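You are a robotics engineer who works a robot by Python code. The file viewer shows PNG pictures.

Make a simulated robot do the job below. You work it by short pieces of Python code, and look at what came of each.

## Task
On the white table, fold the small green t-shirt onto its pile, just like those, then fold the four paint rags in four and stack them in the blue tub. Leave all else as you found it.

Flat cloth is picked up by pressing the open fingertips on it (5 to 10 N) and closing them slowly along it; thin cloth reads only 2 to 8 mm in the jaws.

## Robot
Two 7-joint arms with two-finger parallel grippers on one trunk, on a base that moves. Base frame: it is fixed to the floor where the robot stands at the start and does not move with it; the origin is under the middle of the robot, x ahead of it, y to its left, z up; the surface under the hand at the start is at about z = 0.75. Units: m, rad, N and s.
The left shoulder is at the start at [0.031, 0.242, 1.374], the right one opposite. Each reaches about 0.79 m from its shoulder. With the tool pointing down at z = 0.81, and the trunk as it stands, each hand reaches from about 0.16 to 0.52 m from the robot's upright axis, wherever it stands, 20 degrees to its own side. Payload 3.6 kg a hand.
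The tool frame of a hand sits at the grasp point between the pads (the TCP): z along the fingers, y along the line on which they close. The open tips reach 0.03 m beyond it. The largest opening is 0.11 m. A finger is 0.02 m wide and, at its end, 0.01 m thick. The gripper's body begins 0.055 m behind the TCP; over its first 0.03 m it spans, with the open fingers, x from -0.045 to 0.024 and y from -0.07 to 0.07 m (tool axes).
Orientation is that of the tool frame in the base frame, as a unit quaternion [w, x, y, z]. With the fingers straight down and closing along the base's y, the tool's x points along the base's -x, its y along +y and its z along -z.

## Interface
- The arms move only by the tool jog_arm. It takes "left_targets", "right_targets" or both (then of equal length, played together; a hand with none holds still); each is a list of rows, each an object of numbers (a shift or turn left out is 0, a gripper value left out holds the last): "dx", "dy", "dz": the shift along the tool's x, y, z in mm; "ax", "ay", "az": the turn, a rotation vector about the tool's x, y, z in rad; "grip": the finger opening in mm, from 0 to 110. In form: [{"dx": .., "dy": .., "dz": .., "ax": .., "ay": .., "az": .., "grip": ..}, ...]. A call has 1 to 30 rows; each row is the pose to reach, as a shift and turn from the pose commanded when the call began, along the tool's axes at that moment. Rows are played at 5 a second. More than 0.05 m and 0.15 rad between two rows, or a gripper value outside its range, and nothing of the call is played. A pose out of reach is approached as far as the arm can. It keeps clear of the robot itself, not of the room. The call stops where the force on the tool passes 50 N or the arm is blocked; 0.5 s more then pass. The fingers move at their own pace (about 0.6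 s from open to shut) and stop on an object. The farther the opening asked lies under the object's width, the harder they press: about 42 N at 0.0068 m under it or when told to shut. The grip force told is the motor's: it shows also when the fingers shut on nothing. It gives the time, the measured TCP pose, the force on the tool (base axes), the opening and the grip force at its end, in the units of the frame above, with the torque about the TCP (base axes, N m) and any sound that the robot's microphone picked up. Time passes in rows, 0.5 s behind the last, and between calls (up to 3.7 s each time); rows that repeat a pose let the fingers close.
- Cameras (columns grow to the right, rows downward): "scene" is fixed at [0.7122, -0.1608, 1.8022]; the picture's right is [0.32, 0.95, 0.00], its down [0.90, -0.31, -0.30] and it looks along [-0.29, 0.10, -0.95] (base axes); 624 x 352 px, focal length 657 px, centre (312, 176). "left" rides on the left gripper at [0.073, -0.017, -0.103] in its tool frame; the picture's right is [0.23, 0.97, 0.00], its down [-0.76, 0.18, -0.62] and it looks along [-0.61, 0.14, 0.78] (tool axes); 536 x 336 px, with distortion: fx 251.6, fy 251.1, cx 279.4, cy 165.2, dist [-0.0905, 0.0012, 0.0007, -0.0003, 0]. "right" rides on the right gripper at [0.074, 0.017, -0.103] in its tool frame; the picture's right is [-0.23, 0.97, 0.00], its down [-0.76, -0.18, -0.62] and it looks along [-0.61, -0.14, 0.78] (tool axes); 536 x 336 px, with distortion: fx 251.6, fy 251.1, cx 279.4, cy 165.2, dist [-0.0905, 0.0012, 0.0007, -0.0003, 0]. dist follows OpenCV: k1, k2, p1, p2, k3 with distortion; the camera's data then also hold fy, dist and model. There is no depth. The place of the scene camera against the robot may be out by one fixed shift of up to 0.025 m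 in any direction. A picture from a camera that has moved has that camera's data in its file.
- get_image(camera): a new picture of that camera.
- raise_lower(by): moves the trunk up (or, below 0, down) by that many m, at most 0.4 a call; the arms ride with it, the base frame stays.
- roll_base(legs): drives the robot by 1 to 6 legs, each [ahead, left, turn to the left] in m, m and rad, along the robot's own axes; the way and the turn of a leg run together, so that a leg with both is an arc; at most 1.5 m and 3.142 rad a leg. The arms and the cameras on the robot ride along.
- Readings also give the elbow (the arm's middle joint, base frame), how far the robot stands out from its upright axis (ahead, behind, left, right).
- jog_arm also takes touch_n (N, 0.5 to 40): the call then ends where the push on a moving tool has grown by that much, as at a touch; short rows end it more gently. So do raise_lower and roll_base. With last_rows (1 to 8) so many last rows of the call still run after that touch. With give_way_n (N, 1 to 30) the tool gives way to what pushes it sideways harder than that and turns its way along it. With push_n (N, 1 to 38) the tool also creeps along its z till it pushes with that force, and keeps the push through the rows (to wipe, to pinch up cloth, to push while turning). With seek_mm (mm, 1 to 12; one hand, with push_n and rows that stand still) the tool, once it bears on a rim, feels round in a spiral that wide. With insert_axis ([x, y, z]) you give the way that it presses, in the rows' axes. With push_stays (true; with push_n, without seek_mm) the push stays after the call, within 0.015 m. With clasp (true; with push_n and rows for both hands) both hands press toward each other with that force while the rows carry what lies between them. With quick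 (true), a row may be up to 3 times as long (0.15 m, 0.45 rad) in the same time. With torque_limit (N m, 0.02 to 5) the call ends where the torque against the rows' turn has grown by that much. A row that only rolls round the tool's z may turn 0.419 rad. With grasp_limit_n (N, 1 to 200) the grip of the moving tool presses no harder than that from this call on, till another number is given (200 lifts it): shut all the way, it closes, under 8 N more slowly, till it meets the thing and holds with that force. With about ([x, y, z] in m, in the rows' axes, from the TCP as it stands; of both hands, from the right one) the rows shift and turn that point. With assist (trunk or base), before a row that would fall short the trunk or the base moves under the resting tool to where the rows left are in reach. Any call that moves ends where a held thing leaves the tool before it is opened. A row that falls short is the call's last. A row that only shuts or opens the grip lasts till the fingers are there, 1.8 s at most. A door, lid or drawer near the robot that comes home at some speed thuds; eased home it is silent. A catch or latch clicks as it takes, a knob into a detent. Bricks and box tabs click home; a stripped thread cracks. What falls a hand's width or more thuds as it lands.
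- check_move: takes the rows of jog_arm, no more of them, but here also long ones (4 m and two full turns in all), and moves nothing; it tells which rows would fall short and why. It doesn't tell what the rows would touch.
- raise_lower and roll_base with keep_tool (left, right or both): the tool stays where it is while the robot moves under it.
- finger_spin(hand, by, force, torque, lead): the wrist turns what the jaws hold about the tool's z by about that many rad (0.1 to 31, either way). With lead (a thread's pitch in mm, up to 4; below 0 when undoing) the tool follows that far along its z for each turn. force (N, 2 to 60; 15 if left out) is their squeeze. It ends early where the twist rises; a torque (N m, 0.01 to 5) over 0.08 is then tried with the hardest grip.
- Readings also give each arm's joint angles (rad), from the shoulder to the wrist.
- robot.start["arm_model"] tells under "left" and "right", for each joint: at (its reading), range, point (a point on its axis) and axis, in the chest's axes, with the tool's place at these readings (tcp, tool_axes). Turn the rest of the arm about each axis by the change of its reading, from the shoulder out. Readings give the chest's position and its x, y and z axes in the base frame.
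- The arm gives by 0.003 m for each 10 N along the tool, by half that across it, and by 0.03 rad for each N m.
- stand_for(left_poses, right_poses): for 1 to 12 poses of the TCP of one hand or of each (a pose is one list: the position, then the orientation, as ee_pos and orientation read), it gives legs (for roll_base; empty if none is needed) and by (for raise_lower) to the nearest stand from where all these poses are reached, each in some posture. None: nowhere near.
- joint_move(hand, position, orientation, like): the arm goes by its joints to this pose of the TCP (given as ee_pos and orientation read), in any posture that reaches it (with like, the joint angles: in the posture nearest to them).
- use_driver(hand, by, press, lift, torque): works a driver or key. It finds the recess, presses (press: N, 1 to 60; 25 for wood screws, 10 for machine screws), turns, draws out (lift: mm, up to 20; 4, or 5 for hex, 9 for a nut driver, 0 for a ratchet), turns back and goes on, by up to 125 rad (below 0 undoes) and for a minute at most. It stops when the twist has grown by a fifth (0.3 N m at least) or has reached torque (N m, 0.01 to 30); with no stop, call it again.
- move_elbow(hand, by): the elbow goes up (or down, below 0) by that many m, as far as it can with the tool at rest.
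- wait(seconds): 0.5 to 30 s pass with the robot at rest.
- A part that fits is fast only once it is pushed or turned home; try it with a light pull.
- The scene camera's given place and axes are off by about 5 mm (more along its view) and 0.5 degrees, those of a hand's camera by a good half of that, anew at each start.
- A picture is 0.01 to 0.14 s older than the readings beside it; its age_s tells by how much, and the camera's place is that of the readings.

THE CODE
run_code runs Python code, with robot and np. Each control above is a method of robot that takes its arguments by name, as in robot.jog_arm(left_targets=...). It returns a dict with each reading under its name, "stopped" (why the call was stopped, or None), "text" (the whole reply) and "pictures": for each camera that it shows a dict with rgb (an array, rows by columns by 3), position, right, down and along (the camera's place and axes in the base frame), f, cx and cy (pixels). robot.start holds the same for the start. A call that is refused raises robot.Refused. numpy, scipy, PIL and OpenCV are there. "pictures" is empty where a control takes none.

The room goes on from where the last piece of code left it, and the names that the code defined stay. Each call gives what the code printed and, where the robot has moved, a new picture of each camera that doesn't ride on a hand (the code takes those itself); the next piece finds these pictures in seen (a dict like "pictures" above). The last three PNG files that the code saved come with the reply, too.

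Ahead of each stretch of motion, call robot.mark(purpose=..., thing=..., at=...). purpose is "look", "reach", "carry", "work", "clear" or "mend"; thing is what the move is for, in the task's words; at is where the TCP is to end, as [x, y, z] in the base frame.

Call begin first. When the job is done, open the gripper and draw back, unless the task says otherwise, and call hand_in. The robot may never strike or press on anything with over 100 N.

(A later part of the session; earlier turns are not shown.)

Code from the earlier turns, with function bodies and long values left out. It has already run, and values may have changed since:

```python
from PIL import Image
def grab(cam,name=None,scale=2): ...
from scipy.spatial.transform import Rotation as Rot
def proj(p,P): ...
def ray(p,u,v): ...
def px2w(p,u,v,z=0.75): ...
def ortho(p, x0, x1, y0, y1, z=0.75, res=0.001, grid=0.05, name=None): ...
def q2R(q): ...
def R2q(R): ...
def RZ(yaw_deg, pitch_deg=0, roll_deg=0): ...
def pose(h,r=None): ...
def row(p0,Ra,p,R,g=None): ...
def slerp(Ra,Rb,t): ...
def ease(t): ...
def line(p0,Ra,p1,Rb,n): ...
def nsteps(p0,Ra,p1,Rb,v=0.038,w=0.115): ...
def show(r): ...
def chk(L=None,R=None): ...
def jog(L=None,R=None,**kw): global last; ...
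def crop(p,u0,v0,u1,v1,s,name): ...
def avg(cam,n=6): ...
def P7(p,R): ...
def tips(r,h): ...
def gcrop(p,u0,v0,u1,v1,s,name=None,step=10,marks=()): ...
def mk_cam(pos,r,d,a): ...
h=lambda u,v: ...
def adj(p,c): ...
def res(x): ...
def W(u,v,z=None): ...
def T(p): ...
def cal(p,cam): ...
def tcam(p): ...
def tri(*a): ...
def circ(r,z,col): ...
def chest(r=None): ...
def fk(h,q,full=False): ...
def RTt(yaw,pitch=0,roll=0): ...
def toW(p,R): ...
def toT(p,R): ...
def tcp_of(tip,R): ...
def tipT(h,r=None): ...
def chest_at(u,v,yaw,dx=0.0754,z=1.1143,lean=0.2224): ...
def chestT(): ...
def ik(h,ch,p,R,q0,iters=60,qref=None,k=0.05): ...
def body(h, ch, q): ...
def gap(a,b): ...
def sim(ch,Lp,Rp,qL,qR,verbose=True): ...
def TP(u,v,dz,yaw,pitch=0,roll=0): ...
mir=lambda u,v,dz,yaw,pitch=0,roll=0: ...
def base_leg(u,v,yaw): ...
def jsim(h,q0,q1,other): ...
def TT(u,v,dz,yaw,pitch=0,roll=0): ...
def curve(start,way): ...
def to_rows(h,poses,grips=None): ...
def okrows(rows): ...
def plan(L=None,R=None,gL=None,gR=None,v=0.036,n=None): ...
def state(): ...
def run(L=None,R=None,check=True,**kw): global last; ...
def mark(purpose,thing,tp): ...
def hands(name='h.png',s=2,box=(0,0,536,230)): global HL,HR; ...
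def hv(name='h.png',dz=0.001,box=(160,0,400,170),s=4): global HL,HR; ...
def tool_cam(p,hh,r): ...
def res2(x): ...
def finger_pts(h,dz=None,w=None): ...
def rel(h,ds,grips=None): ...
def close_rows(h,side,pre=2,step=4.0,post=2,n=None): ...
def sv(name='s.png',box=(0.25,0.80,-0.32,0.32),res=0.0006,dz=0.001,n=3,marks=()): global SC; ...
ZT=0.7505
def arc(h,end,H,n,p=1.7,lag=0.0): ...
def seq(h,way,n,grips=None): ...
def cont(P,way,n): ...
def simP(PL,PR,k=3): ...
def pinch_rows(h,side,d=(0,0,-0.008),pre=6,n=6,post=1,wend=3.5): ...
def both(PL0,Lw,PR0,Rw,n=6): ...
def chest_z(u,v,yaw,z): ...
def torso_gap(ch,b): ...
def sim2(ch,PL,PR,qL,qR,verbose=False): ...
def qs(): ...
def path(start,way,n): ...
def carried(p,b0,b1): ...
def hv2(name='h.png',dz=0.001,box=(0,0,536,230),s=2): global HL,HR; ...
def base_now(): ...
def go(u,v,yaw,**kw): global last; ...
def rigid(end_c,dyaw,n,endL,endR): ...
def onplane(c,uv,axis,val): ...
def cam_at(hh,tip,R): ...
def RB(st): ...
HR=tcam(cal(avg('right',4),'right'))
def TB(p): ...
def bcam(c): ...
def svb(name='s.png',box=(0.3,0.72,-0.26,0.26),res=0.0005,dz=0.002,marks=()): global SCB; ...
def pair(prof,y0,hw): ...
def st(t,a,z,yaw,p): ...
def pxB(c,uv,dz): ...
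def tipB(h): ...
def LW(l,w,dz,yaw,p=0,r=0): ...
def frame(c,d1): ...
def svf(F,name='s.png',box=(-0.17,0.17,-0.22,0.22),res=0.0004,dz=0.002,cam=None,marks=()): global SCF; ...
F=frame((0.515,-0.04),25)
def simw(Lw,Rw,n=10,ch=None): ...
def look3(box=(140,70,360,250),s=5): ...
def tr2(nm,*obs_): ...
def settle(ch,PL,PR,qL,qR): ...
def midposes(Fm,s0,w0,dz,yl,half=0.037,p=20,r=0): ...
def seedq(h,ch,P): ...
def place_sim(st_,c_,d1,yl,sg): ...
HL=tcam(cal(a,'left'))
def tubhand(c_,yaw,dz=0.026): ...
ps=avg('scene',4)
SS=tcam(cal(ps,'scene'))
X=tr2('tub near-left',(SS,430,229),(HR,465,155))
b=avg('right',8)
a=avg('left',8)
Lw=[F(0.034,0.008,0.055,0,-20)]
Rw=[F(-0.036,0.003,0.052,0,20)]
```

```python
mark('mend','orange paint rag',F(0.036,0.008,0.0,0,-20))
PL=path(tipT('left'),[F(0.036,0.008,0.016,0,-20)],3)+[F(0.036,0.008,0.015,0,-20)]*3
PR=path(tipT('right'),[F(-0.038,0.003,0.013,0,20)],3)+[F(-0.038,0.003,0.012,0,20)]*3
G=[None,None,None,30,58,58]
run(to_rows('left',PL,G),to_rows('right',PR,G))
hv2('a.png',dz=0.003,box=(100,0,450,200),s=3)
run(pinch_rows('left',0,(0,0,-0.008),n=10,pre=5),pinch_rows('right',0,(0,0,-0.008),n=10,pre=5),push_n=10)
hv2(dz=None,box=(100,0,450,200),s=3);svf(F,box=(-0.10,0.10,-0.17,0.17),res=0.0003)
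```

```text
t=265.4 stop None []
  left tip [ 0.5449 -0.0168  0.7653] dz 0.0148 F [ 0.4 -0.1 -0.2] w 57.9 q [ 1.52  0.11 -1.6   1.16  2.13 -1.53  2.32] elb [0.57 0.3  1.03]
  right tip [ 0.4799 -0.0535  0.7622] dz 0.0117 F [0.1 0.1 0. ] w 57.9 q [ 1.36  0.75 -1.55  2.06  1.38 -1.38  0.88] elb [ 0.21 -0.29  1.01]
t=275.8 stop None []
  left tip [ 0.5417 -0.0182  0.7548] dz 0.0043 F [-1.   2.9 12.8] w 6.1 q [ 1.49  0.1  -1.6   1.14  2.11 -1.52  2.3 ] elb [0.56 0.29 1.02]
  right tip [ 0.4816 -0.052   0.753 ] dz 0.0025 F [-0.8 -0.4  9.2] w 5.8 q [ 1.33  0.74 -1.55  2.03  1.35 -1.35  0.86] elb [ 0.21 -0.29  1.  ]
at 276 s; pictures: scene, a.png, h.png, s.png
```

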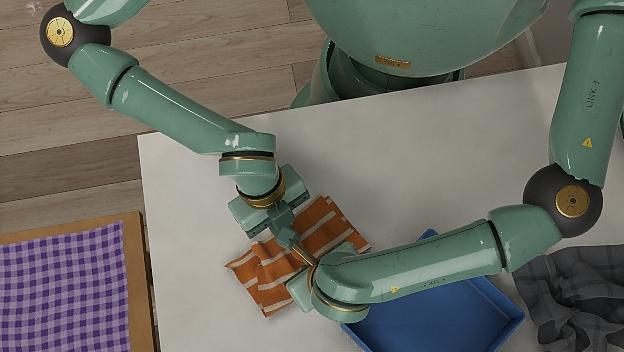

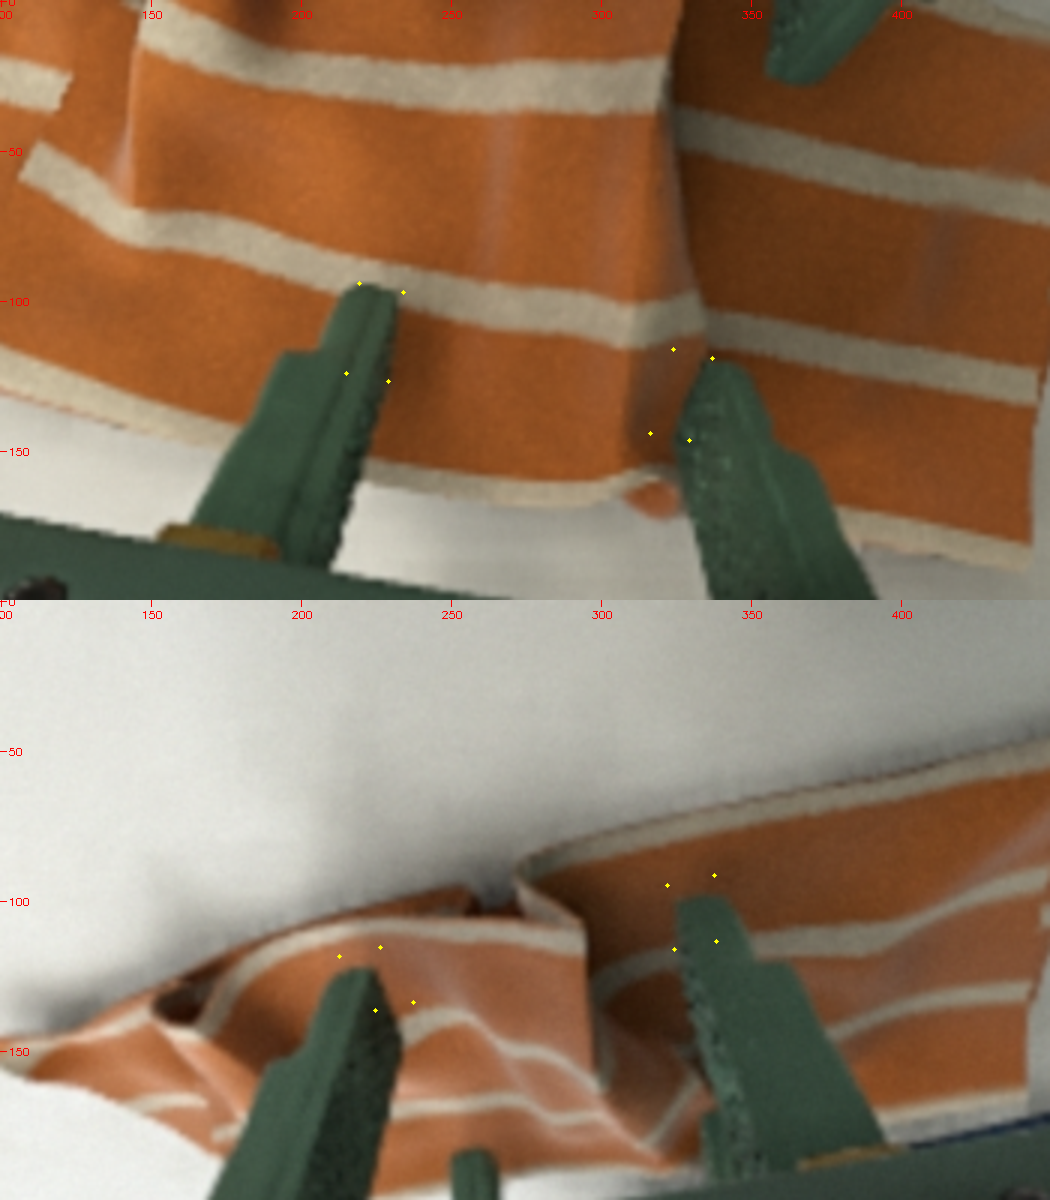

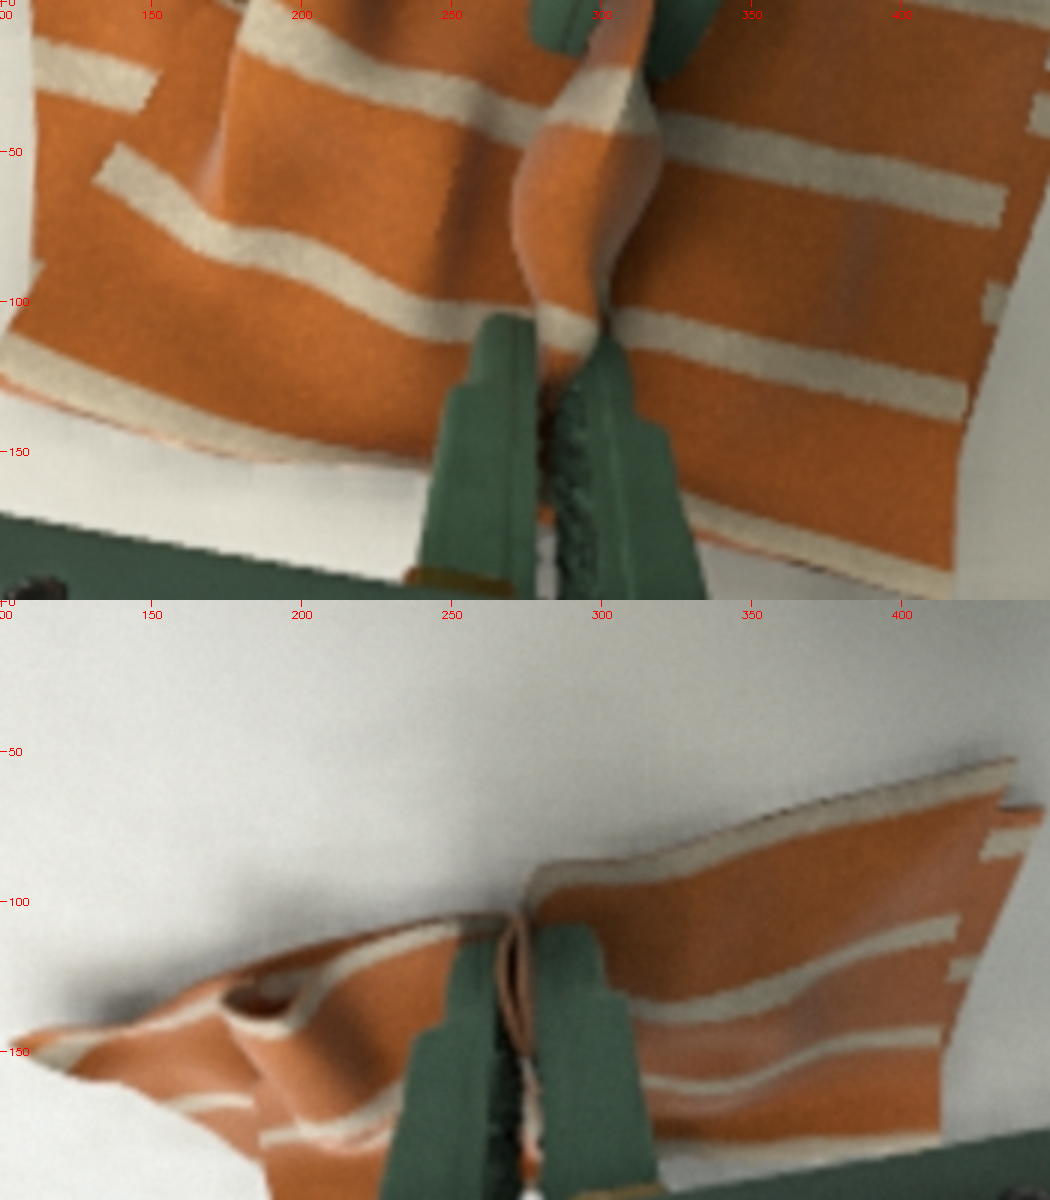

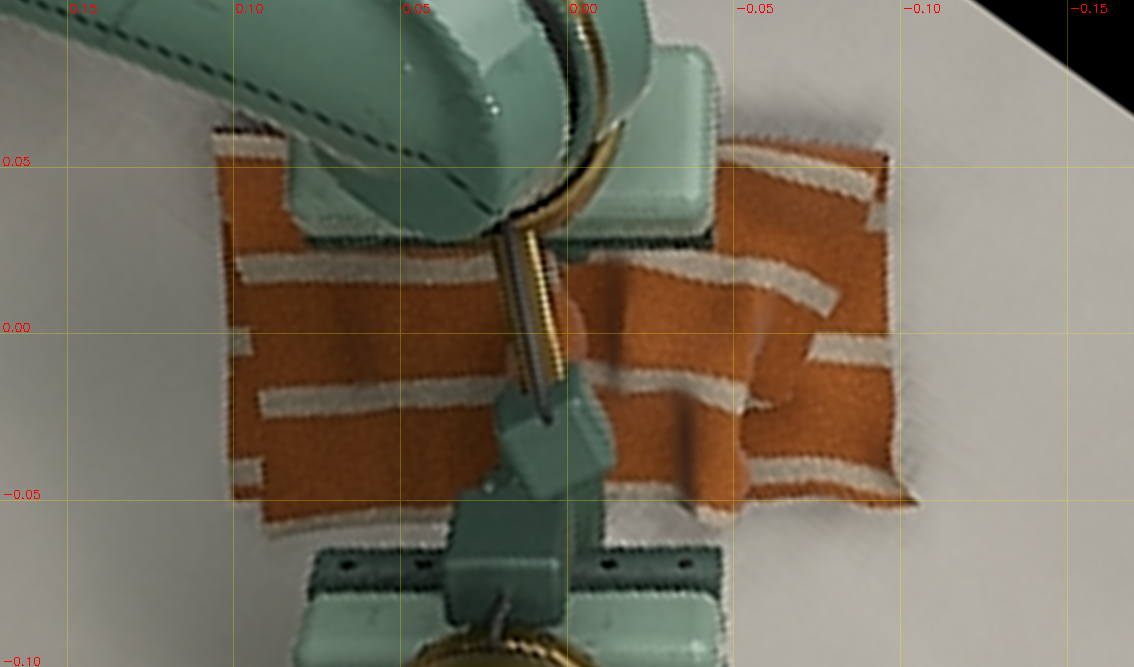

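```python
Ft=frame((0.662,0.142),35)
def rimpts(Ft,a=0.095,b=0.102,H=0.062):
    o=[]
    for z in(H,H-0.02,H-0.04):
        for t_ in np.linspace(-1,1,41):
            for s_,w_ in((a-0.002,b*t_),(-a+0.002,b*t_),(a*t_,b-0.002),(a*t_,-b+0.002)): o.append(Ft(s_,w_,z)[0])
    return np.array(o)
RIM=rimpts(Ft)
def handgap(P,g,pts=None):
    pts=RIM if pts is None else pts
    tip,R=P;X=R.inv().apply(pts-tip);g=g/2000
    bx=[((-0.045,0.024),(-0.07,0.07),(-0.125,-0.085)),((0.05,0.1),(-0.04,0.04),(-0.16,-0.11))]
    for s_ in(1,-1):
        for z0,z1,th in((-0.02,0,0.011),(-0.05,-0.02,0.018),(-0.085,-0.05,0.026)):
            bx.append(((-0.011,0.011),tuple(sorted((s_*g,s_*(g+th)))),(z0,z1)))
    d=1
    for b_ in bx:
        lo=np.array([k[0] for k in b_]);hi=np.array([k[1] for k in b_])
        d=min(d,np.linalg.norm(np.maximum(0,np.maximum(lo-X,X-hi)),axis=1).min())
    return round(float(d)-0.002,3)
def pairp(Fm,s0,w0,dz,r=0,half=0.036,p=20):
    # both hands roll about the line between them
    o=[]
    for sg_ in(1,-1):
        o.append((Fm(s0+sg_*half,w0,dz)[0],Rot.from_euler('z',Fm.d1,degrees=True)*Rot.from_euler('x',r,degrees=True)*RZ(0,-sg_*p,0)))
    return o
for sg in(-1,1):
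  for rr,we in((30,0.008),(38,0.008),(45,0.005)):
    prof=[(-0.075,0.19,0),(-0.075,0.115,5),(-0.04,0.075,rr*0.6),(we,0.035,rr)]
    PP=[pairp(F,0,0.005,0.05),pairp(F,0.01,0.01,0.17)]+[pairp(Ft,0,sg*w,z,-sg*r_) for w,z,r_ in prof]
    PL=path(tipT('left'),[a for a,b in PP],26);PR=path(tipT('right'),[b for a,b in PP],26)
    r=sim2(chestT(),PL,PR,*qs())
    print(sg,rr,r[0],r[1].round(1),r[2].round(1),'rim',min(handgap(p_,6) for p_ in PL+PR),handgap(PL[-1],24),handgap(PR[-1],24))
```

```text
-1 30 {'e': 0.026, 'gap': 0.027, 'vmax': 0.586, 'tg': 0.108, 'zmin': 0.915, 'lim': 0.106, 'umax': 0.853} [ 1.5 -0.  -0.3  0.1  1.4 -2.5  2.3] [ 1.4 -0.  -1.3  0.9  2.1 -1.5  0.2] rim -0.002 -0.002 0.001
-1 38 {'e': 0.049, 'gap': 0.026, 'vmax': 0.586, 'tg': 0.1, 'zmin': 0.898, 'lim': 0.077, 'umax': 0.853} [ 1.5 -0.1 -0.2  0.1  1.3 -2.6  2.4] [ 1.4 -0.1 -1.3  0.7  2.3 -1.6  0.1] rim -0.002 -0.002 -0.002
-1 45 {'e': 0.122, 'gap': 0.02, 'vmax': 0.586, 'tg': 0.084, 'zmin': 0.882, 'lim': 0.0, 'umax': 0.853} [ 1.5 -0.1 -0.7  0.   2.2 -2.9  2.8] [ 1.4 -0.2 -1.3  0.4  2.5 -1.7  0. ] rim -0.002 -0.002 -0.002
1 30 {'e': 0.0, 'gap': 0.028, 'vmax': 0.607, 'tg': 0.097, 'zmin': 0.915, 'lim': 0.291, 'umax': 0.846} [ 1.1  0.9 -1.1  1.7  1.8 -1.2  1.9] [ 1.4 -0.1 -1.7  1.5  1.1 -1.7  1.1] rim -0.002 -0.002 0.001
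1 38 {'e': 0.0, 'gap': 0.027, 'vmax': 0.625, 'tg': 0.09, 'zmin': 0.898, 'lim': 0.257, 'umax': 0.846} [ 1.   0.9 -1.   1.7  1.7 -1.   1.8] [ 1.4 -0.1 -1.7  1.5  1.  -1.9  1.1] rim -0.002 -0.002 -0.002
1 45 {'e': 0.0, 'gap': 0.027, 'vmax': 0.635, 'tg': 0.084, 'zmin': 0.882, 'lim': 0.231, 'umax': 0.846} [ 0.9  0.9 -0.9  1.8  1.7 -0.8  1.6] [ 1.3 -0.2 -1.7  1.4  0.9 -2.   1.1] rim -0.002 -0.002 -0.002
at 276 s; pictures: none, as the robot has not moved
```

```python
for rr in(15,22,30,38,45):
    for we in(0.0,0.015,0.03):
        print(rr,we,[(z,min(handgap(p_,20) for p_ in pairp(Ft,0,we,z,-rr))) for z in(0.03,0.04,0.05,0.06,0.07)])
```

```text
15 0.0 [(0.03, 0.014), (0.04, 0.024), (0.05, 0.033), (0.06, 0.037), (0.07, 0.041)]
15 0.015 [(0.03, 0.014), (0.04, 0.023), (0.05, 0.032), (0.06, 0.037), (0.07, 0.041)]
15 0.03 [(0.03, 0.017), (0.04, 0.024), (0.05, 0.03), (0.06, 0.037), (0.07, 0.04)]
22 0.0 [(0.03, 0.004), (0.04, 0.014), (0.05, 0.023), (0.06, 0.033), (0.07, 0.039)]
22 0.015 [(0.03, 0.005), (0.04, 0.014), (0.05, 0.023), (0.06, 0.032), (0.07, 0.039)]
22 0.03 [(0.03, 0.01), (0.04, 0.019), (0.05, 0.023), (0.06, 0.03), (0.07, 0.038)]
30 0.0 [(0.03, -0.002), (0.04, 0.002), (0.05, 0.011), (0.06, 0.02), (0.07, 0.03)]
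30 0.015 [(0.03, -0.002), (0.04, 0.005), (0.05, 0.013), (0.06, 0.021), (0.07, 0.03)]
30 0.03 [(0.03, 0.004), (0.04, 0.012), (0.05, 0.017), (0.06, 0.023), (0.07, 0.03)]
38 0.0 [(0.03, -0.002), (0.04, -0.002), (0.05, -0.001), (0.06, 0.007), (0.07, 0.017)]
38 0.015 [(0.03, -0.002), (0.04, -0.002), (0.05, 0.004), (0.06, 0.012), (0.07, 0.019)]
38 0.03 [(0.03, -0.002), (0.04, 0.004), (0.05, 0.01), (0.06, 0.016), (0.07, 0.023)]
45 0.0 [(0.03, -0.002), (0.04, -0.002), (0.05, -0.002), (0.06, -0.002), (0.07, 0.005)]
45 0.015 [(0.03, -0.002), (0.04, -0.002), (0.05, -0.002), (0.06, 0.004), (0.07, 0.011)]
45 0.03 [(0.03, -0.002), (0.04, -0.002), (0.05, 0.003), (0.06, 0.01), (0.07, 0.017)]
at 276 s; pictures: none, as the robot has not moved
```

```python
PP=[pairp(F,0,0.005,0.07),pairp(F,0.005,0.006,0.15),pairp(F,0.06,0.012,0.19),pairp(Ft,0,-0.068,0.185)]
Lw=[a for a,b in PP];Rw=[b for a,b in PP]
print(simw(Lw,Rw,14))
mark('carry','orange paint rag',Lw[-1])
run(*plan(Lw,Rw,v=0.026)); hv2(dz=None,box=(60,0,476,220),s=2);svf(Ft,box=(-0.16,0.12,-0.17,0.17),res=0.0004,dz=0.06)
```

```text
({'e': 0.0, 'gap': 0.028, 'vmax': 0.479, 'tg': 0.126, 'zmin': 0.926, 'lim': 0.356, 'umax': 0.842}, [0.07, 0.071, 0.072, 0.073, 0.072, 0.073, 0.073, 0.073, 0.073, 0.072, 0.072, 0.072, 0.072, 0.072])
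t=279.3 stop None []
  left tip [0.7306 0.1073 0.9305] dz 0.1800 F [ 0.2  0.1 -0.4] w 3.5 q [ 1.81  0.36 -1.51  0.87  2.56 -2.01  2.25] elb [0.6  0.37 1.12]
  right tip [0.6734 0.0645 0.9288] dz 0.1783 F [-0.3 -0.5 -0.2] w 5.1 q [ 1.74  0.05 -1.4   1.2   1.92 -1.64  0.59] elb [ 0.38 -0.14  1.1 ]
at 280 s; pictures: scene, h.png, s.png
```

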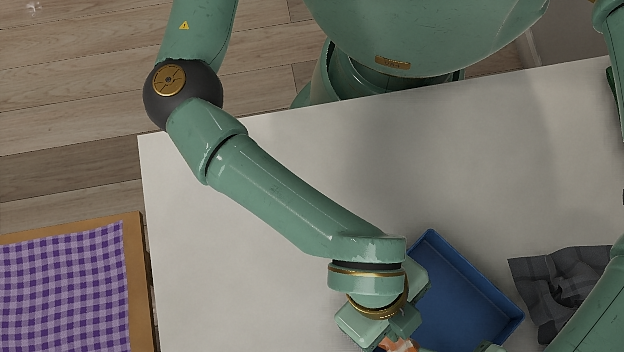

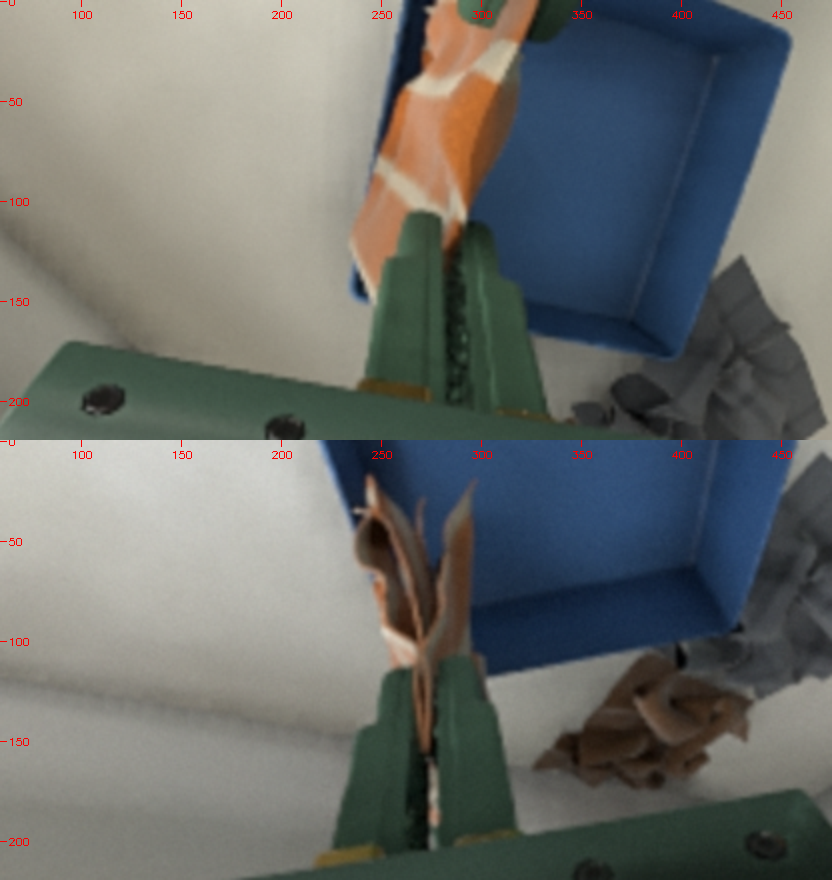

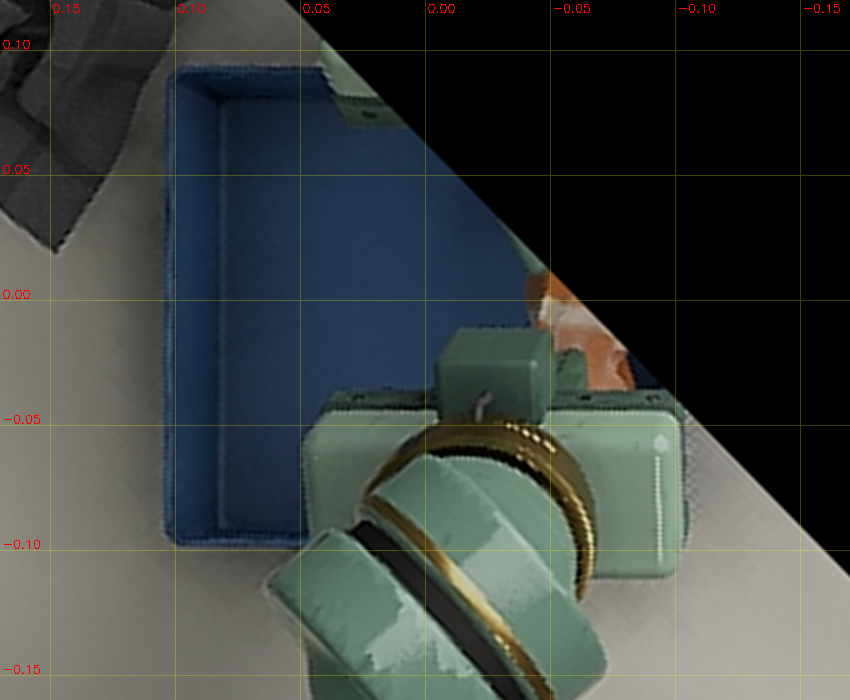

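```python
b=avg('right',8);a=avg('left',8)
Image.fromarray(np.hstack([gcrop(b,220,0,320,160,6,step=10),gcrop(a,225,0,335,160,6,step=10)])).save('b.png')
for nm,c_,px in[('R right flap',HR,(245,17)),('R tuck',HR,(237,37)),('R mid',HR,(270,28)),('R left flap',HR,(296,19)),('L far',HL,(235,121))]:
    print(nm,[Ft.inv(px2w(c_,*px,ZT+z)).round(3) for z in(0.078,0.095)])
```

```text
R right flap [array([-0.056, -0.084]), array([-0.063, -0.081])]
R tuck [array([-0.041, -0.095]), array([-0.051, -0.092])]
R mid [array([-0.041, -0.067]), array([-0.051, -0.066])]
R left flap [array([-0.043, -0.045]), array([-0.052, -0.046])]
L far [array([ 0.058, -0.099]), array([ 0.055, -0.098])]
at 280 s; pictures: b.png
```

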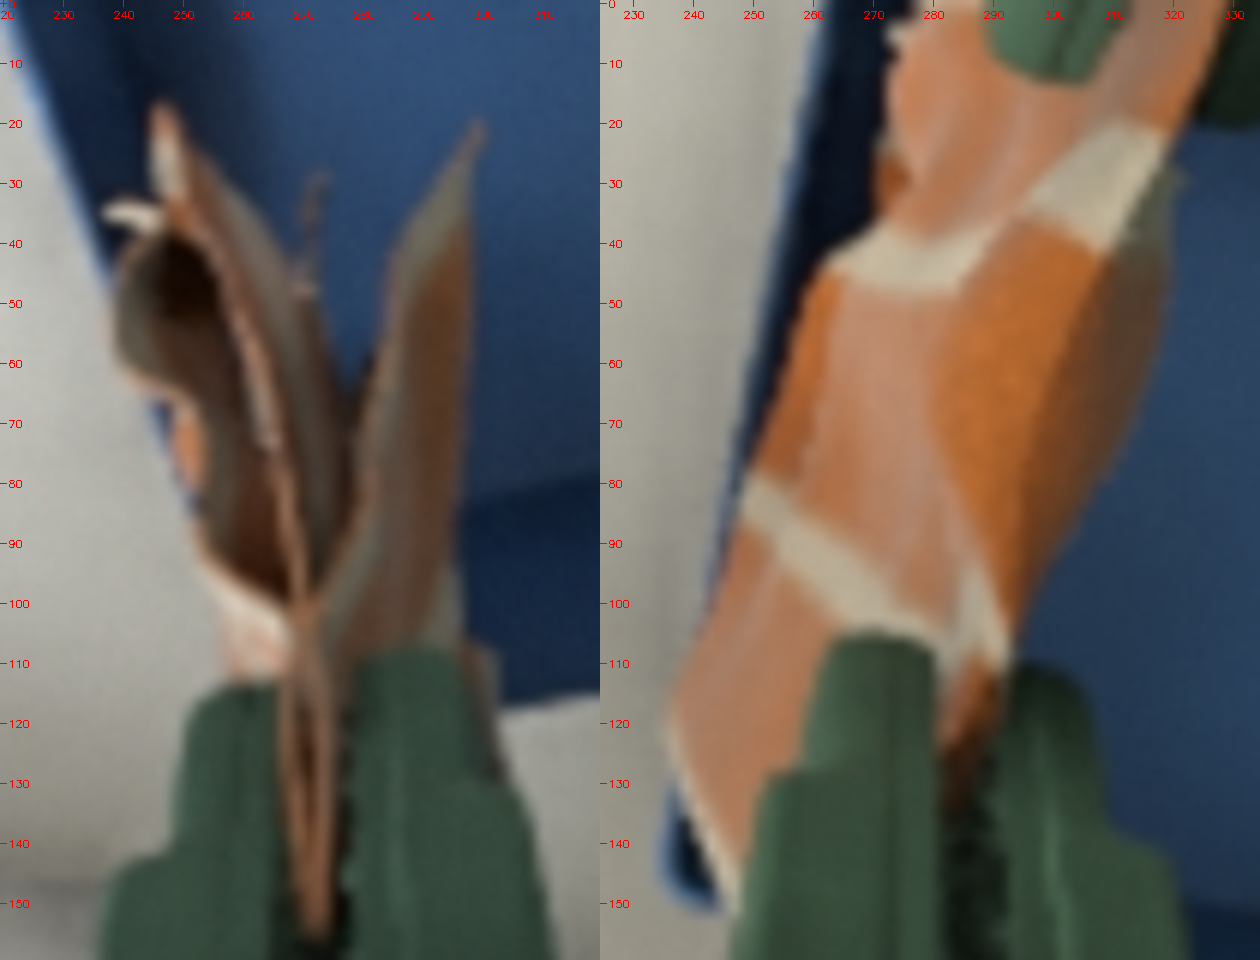

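```python
prof=[(-0.05,0.15,10),(-0.045,0.103,20),(-0.015,0.08,22),(0.008,0.052,22),(0.017,0.037,22)]
PP=[pairp(Ft,0,w,z,-r_) for w,z,r_ in prof]
Lw=[a for a,b in PP];Rw=[b for a,b in PP]
print(simw(Lw,Rw,14)[0],min(handgap(p_,6) for p_ in path(tipT('left'),Lw,14)+path(tipT('right'),Rw,14)))
mark('carry','orange paint rag',Lw[-1])
run(*plan(Lw,Rw,v=0.02)); hv2(dz=None,box=(60,0,476,220),s=2);svf(Ft,box=(-0.12,0.12,-0.13,0.17),res=0.0004,dz=0.01)
```

```text
{'e': 0.0, 'gap': 0.027, 'vmax': 0.597, 'tg': 0.102, 'zmin': 0.929, 'lim': 0.312, 'umax': 0.837} 0.012
t=282.1 stop None []
  left tip [0.682  0.176  0.7877] dz 0.0372 F [ 0.4 -0.   0.5] w 3.5 q [ 1.34  0.89 -1.36  1.66  1.91 -1.2   1.96] elb [0.57 0.54 1.02]
  right tip [0.6228 0.1359 0.7879] dz 0.0374 F [ 0.5 -0.   0. ] w 5.1 q [ 1.55 -0.09 -1.74  1.48  1.29 -1.57  1.06] elb [ 0.38 -0.1   1.03]
at 282 s; pictures: scene, h.png, s.png
```

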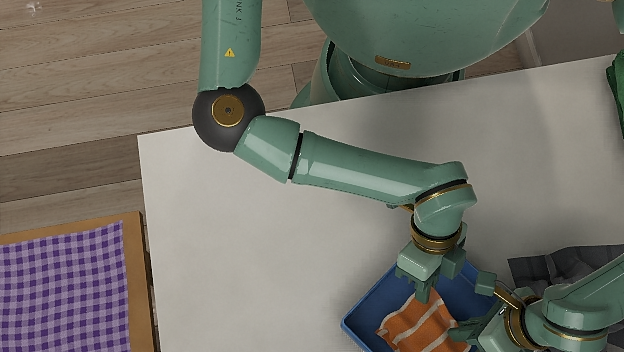

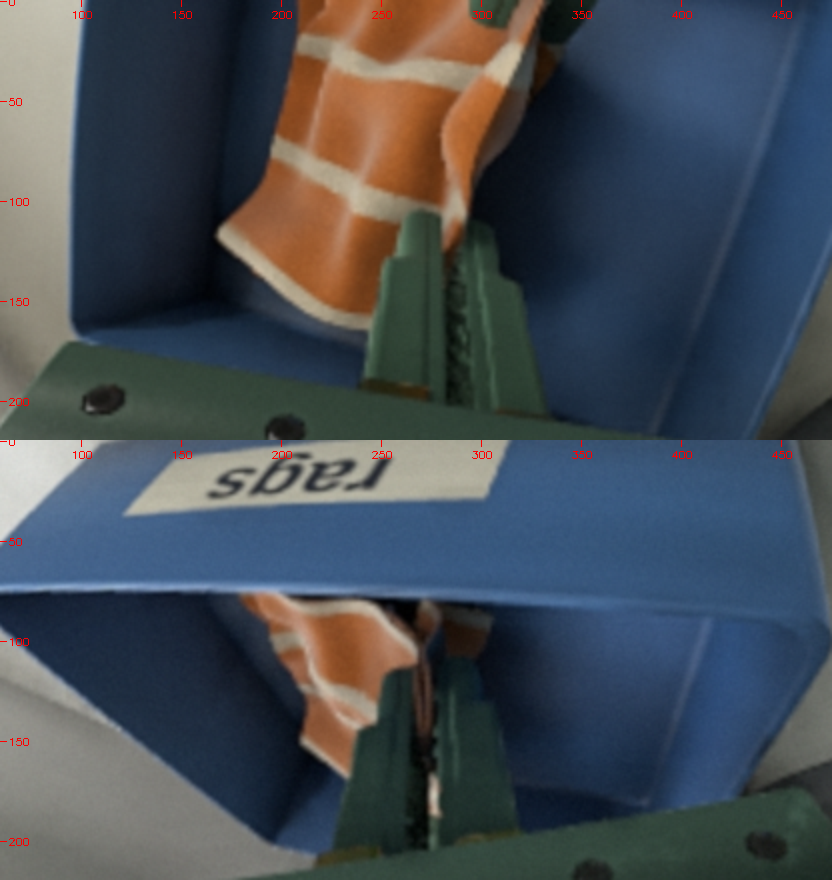

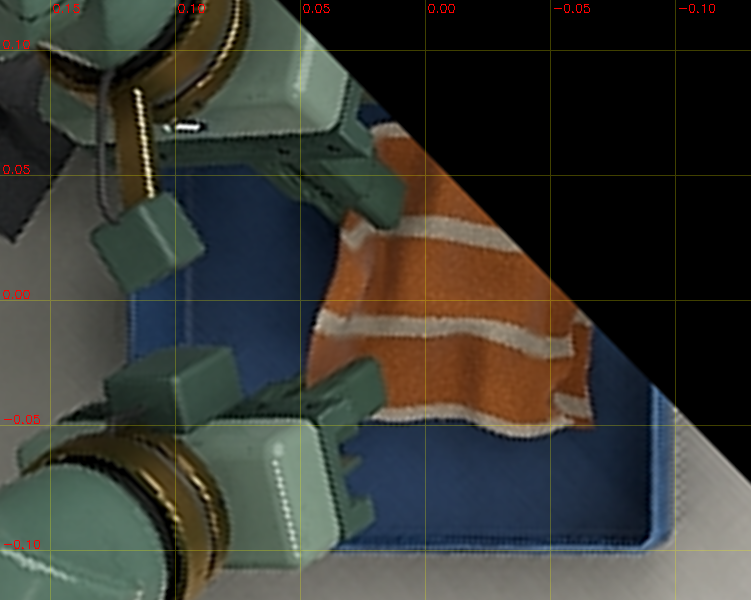

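```python
def bright(p_,gm=0.65):
    q=dict(p_);q['rgb']=np.clip((p_['rgb'].astype(float)/255)**gm*280,0,255).astype(np.uint8);return q
b=bright(avg('right',10));a=bright(avg('left',10))
Image.fromarray(np.vstack([gcrop(b,170,65,330,125,7,step=10),gcrop(a,200,0,360,90,7,step=10)])).save('b.png')
for nm,c_,px in[('R',HR,(304,88)),('R',HR,(303,105)),('L',HL,(338,28)),('L',HL,(326,47))]:
    print(nm,[Ft.inv(px2w(c_,*px,ZT+z)).round(3) for z in(0.005,0.015)])
```

```text
R [array([-0.036,  0.026]), array([-0.046,  0.03 ])]
R [array([-0.02 ,  0.023]), array([-0.031,  0.027])]
L [array([-0.029,  0.032]), array([-0.027,  0.033])]
L [array([-0.016,  0.027]), array([-0.015,  0.029])]
at 283 s; pictures: b.png
```

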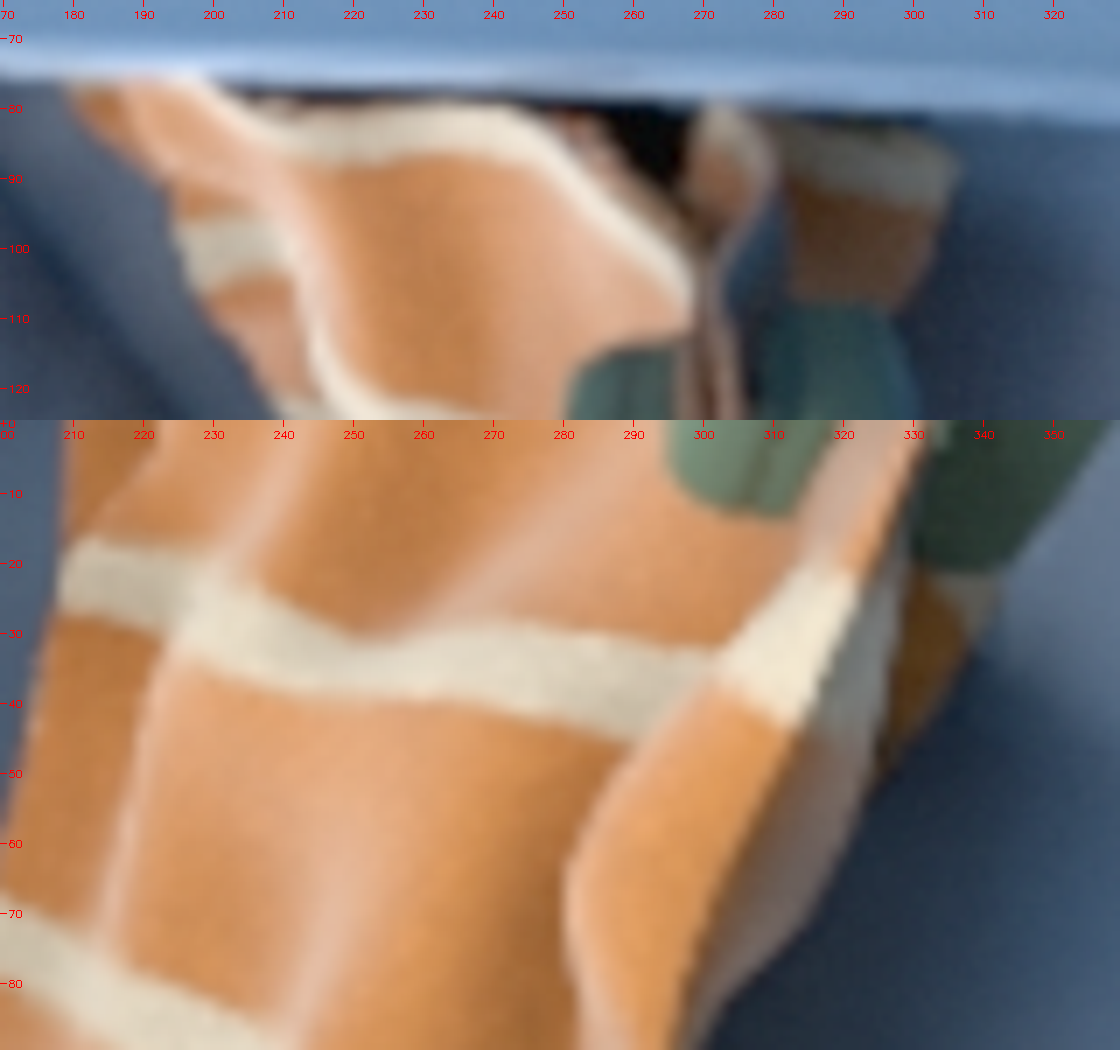

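```python
prof=[(0.0,0.075,22),(-0.035,0.108,24),(-0.06,0.116,25)]
PP=[pairp(Ft,0,w,z,-r_) for w,z,r_ in prof]
Lw=[a for a,b in PP];Rw=[b for a,b in PP]
print(simw(Lw,Rw,8)[0],min(handgap(p_,6) for p_ in path(tipT('left'),Lw,14)+path(tipT('right'),Rw,14)))
mark('mend','orange paint rag',Lw[-1])
run(*plan(Lw,Rw,v=0.022))
b=bright(avg('right',6));a=bright(avg('left',6));HL=tcam(cal(a,'left'));HR=tcam(cal(b,'right'))
Image.fromarray(np.hstack([gcrop(b,200,0,330,160,5,step=10),gcrop(a,215,0,345,160,5,step=10)])).save('b.png')
```

```text
{'e': 0.0, 'gap': 0.028, 'vmax': 0.595, 'tg': 0.103, 'zmin': 0.939, 'lim': 0.32, 'umax': 0.787} 0.018
t=284.4 stop None []
  left tip [0.7256 0.1134 0.8667] dz 0.1162 F [ 0.6  0.1 -0.1] w 3.5 q [ 1.51  0.71 -1.32  1.46  2.02 -1.34  2.  ] elb [0.59 0.48 1.05]
  right tip [0.6663 0.0721 0.8665] dz 0.1160 F [ 0.2  0.  -0.2] w 5.1 q [ 1.68  0.01 -1.63  1.46  1.42 -1.62  0.89] elb [ 0.38 -0.13  1.08]
at 285 s; pictures: scene, b.png
```

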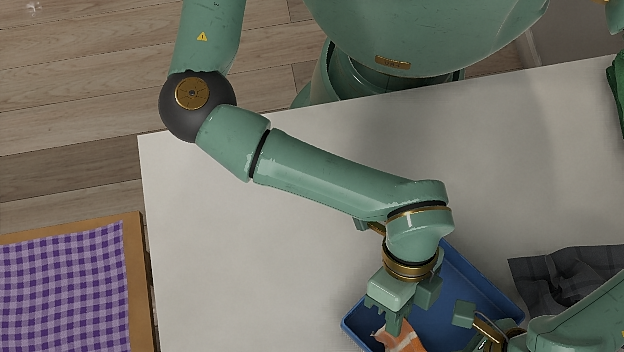

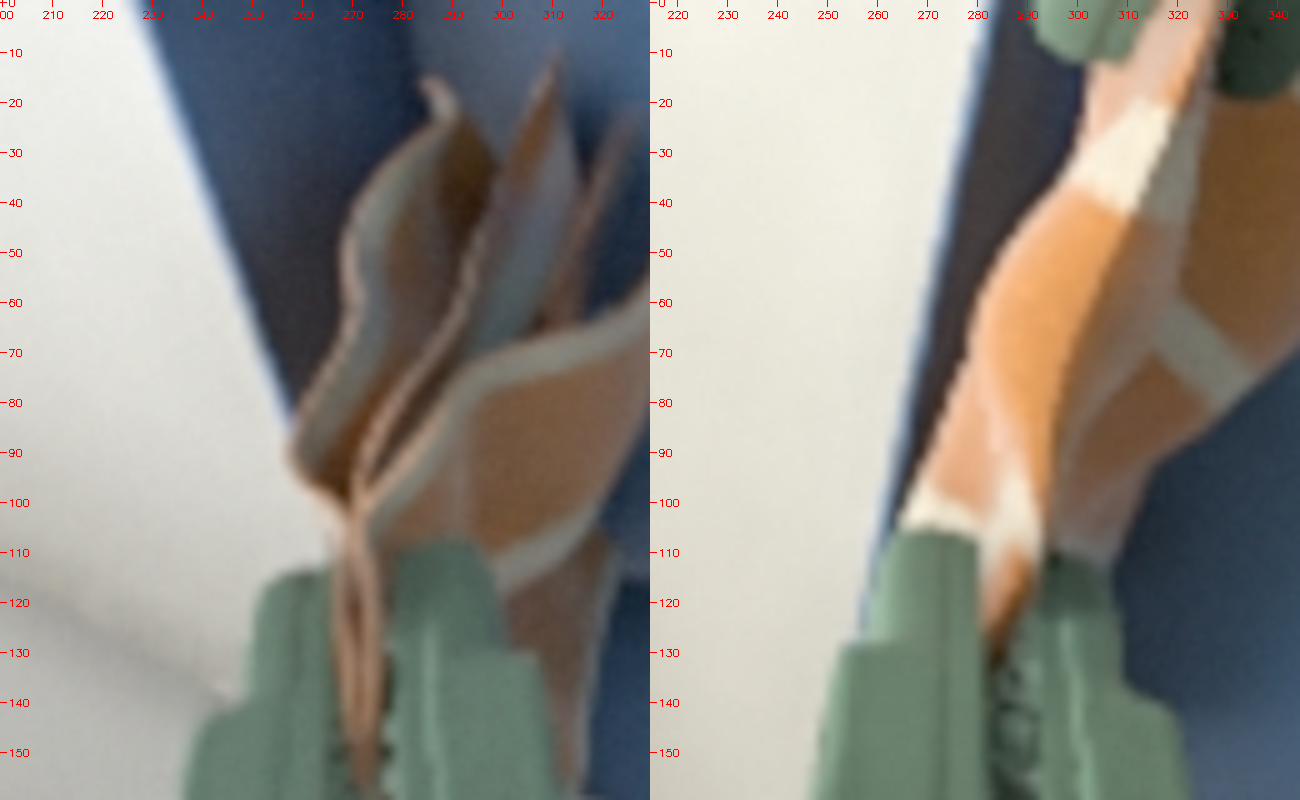

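```python
Image.fromarray(np.hstack([gcrop(b,230,0,400,170,4,step=10),gcrop(a,250,0,420,170,4,step=10)])).save('b.png')
```

```text
at 285 s; pictures: b.png
```

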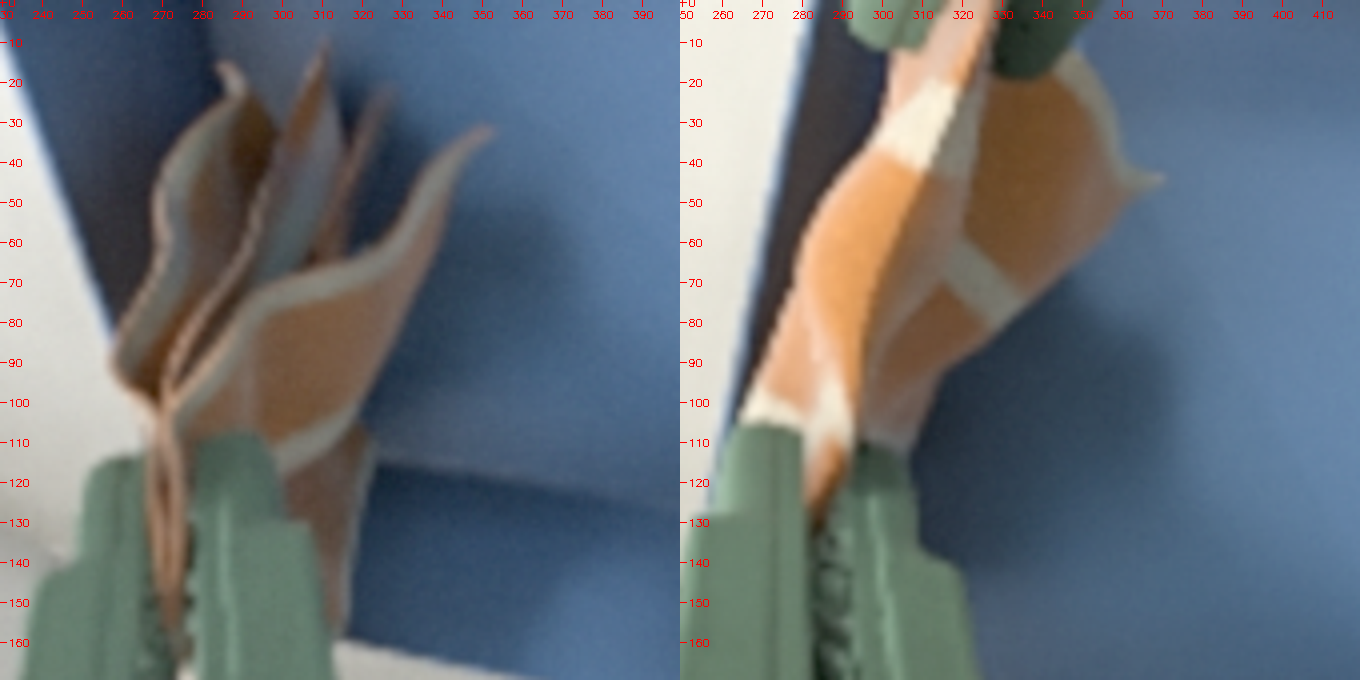

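```python
X=tri((HR,352,32),(HL,370,44));print(Ft.inv(X[0]).round(4),round(X[0][2]-ZT,4),X[1])
for px in[(285,15),(310,11),(327,22)]: print(px,[Ft.inv(px2w(HR,*px,ZT+z)).round(3) for z in(0.015,0.03)])
```

```text
[-0.0367 -0.0318] 0.0195 [0.0032504642748368987, 0.003250464274836788]
(285, 15) [array([-0.048, -0.089]), array([-0.056, -0.081])]
(310, 11) [array([-0.051, -0.067]), array([-0.059, -0.062])]
(327, 22) [array([-0.042, -0.055]), array([-0.051, -0.051])]
at 285 s; pictures: none, as the robot has not moved
```

```python
prof=[(-0.072,0.17,24),(-0.115,0.178,24),(-0.137,0.15,24),(-0.125,0.115,24),(-0.085,0.088,23),(-0.04,0.063,22),(0.0,0.044,22),(0.018,0.037,22)]
PP=[pairp(Ft,-0.004,w,z,-r_) for w,z,r_ in prof]
Lw=[a for a,b in PP];Rw=[b for a,b in PP]
r=simw(Lw,Rw,24)[0];g_=min(handgap(p_,6) for p_ in path(tipT('left'),Lw,30)+path(tipT('right'),Rw,30));print(r,g_)
if r['e']<0.003 and g_>0.006:
    mark('mend','orange paint rag',Lw[-1])
    run(*plan(Lw,Rw,v=0.02)); hv2(dz=None,box=(60,0,476,220),s=2);svf(Ft,box=(-0.12,0.12,-0.13,0.17),res=0.0004,dz=0.01)
```

```text
{'e': 0.0, 'gap': 0.028, 'vmax': 0.597, 'tg': 0.103, 'zmin': 0.929, 'lim': 0.325, 'umax': 0.83} 0.011
t=288.5 stop None []
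  left tip [0.6773 0.1751 0.7877] dz 0.0372 F [ 0.5 -0.   0.2] w 3.5 q [ 1.35  0.9  -1.37  1.68  1.9  -1.18  1.97] elb [0.57 0.54 1.02]
  right tip [0.6188 0.1336 0.7875] dz 0.0370 F [ 0.1 -0.4 -0.1] w 5.1 q [ 1.53 -0.08 -1.72  1.5   1.28 -1.62  1.08] elb [ 0.38 -0.1   1.03]
at 288 s; pictures: scene, h.png, s.png
```

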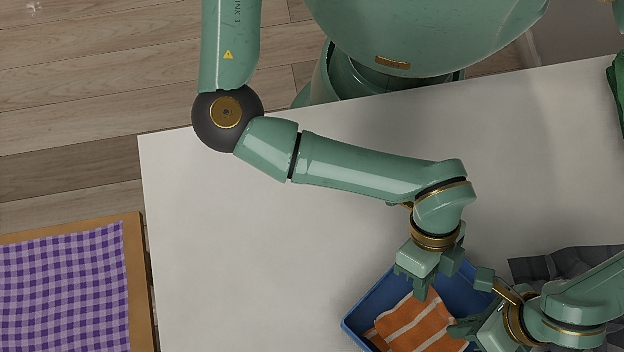

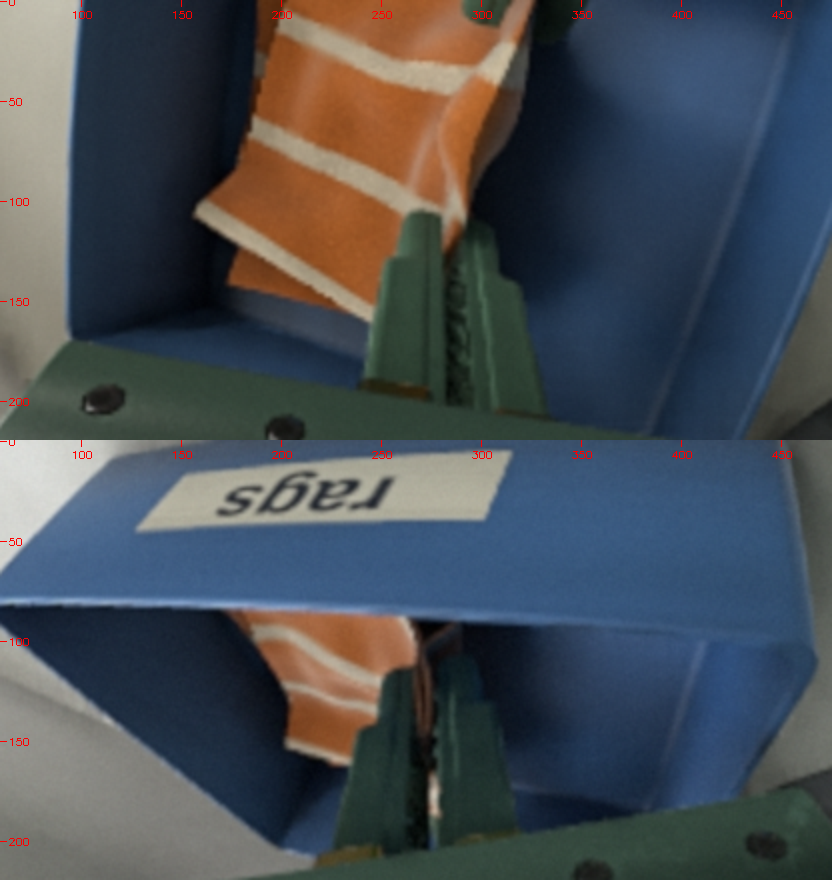

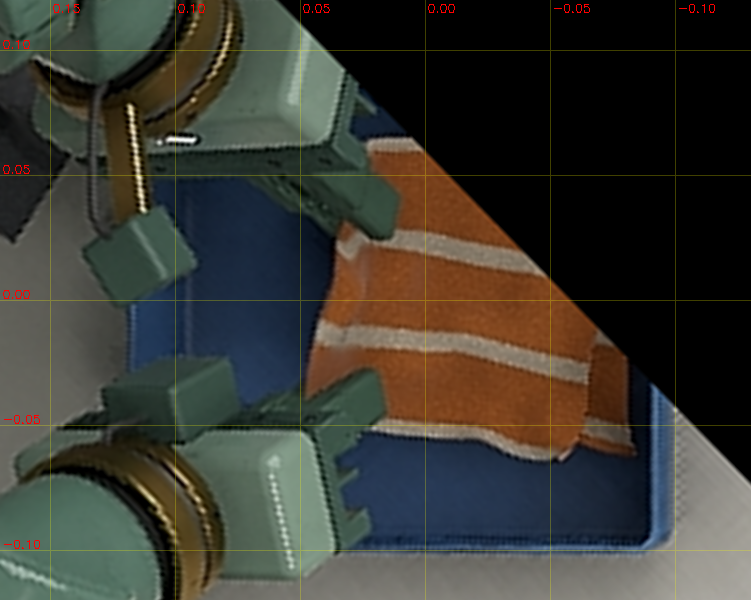

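```python
def release_tub(z0=0.037,w0=0.018,s0=-0.004,g=18,go_=True):
    prof=[(w0,z0,22),(w0+0.002,z0-0.002,22),(w0+0.008,z0-0.001,23),(w0+0.018,z0+0.003,25),(w0+0.029,z0+0.011,27),(w0+0.038,z0+0.024,28),(w0+0.043,z0+0.045,26),(w0+0.043,z0+0.075,20)]
    PP=[pairp(Ft,s0,w,z,-r_) for w,z,r_ in prof]
    PL=[a for a,b in PP];PR=[b for a,b in PP]
    gs=[min(handgap(a,g),handgap(b,g)) for a,b in PP];print(gs,sim2(chestT(),PL,PR,*qs())[0])
    if go_ and min(gs)>0.004:
        mark('clear','paint rag in the blue tub',PL[-1])
        G=[g]*len(PL);run(to_rows('left',PL,G),to_rows('right',PR,G));return True
release_tub();hv2(dz=None,box=(60,0,476,220),s=2);svf(Ft,box=(-0.12,0.12,-0.13,0.17),res=0.0004,dz=0.01)
```

```text
[0.011, 0.01, 0.012, 0.012, 0.007, 0.009, 0.021, 0.043] {'e': 0.0, 'gap': 0.028, 'vmax': 0.651, 'tg': 0.089, 'zmin': 0.927, 'lim': 0.241, 'umax': 0.745}
t=291.1 stop None []
  left tip [0.6541 0.2086 0.8623] dz 0.1118 F [ 0.3 -0.1 -0.4] w 18.6 q [ 1.48  1.04 -1.34  1.87  2.06 -1.37  2.13] elb [0.56 0.57 1.06]
  right tip [0.5948 0.1684 0.8622] dz 0.1117 F [-0.1 -0.1  0. ] w 17.9 q [ 1.65 -0.12 -1.62  1.62  1.51 -1.8   1.23] elb [ 0.39 -0.09  1.07]
at 291 s; pictures: scene, h.png, s.png
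```

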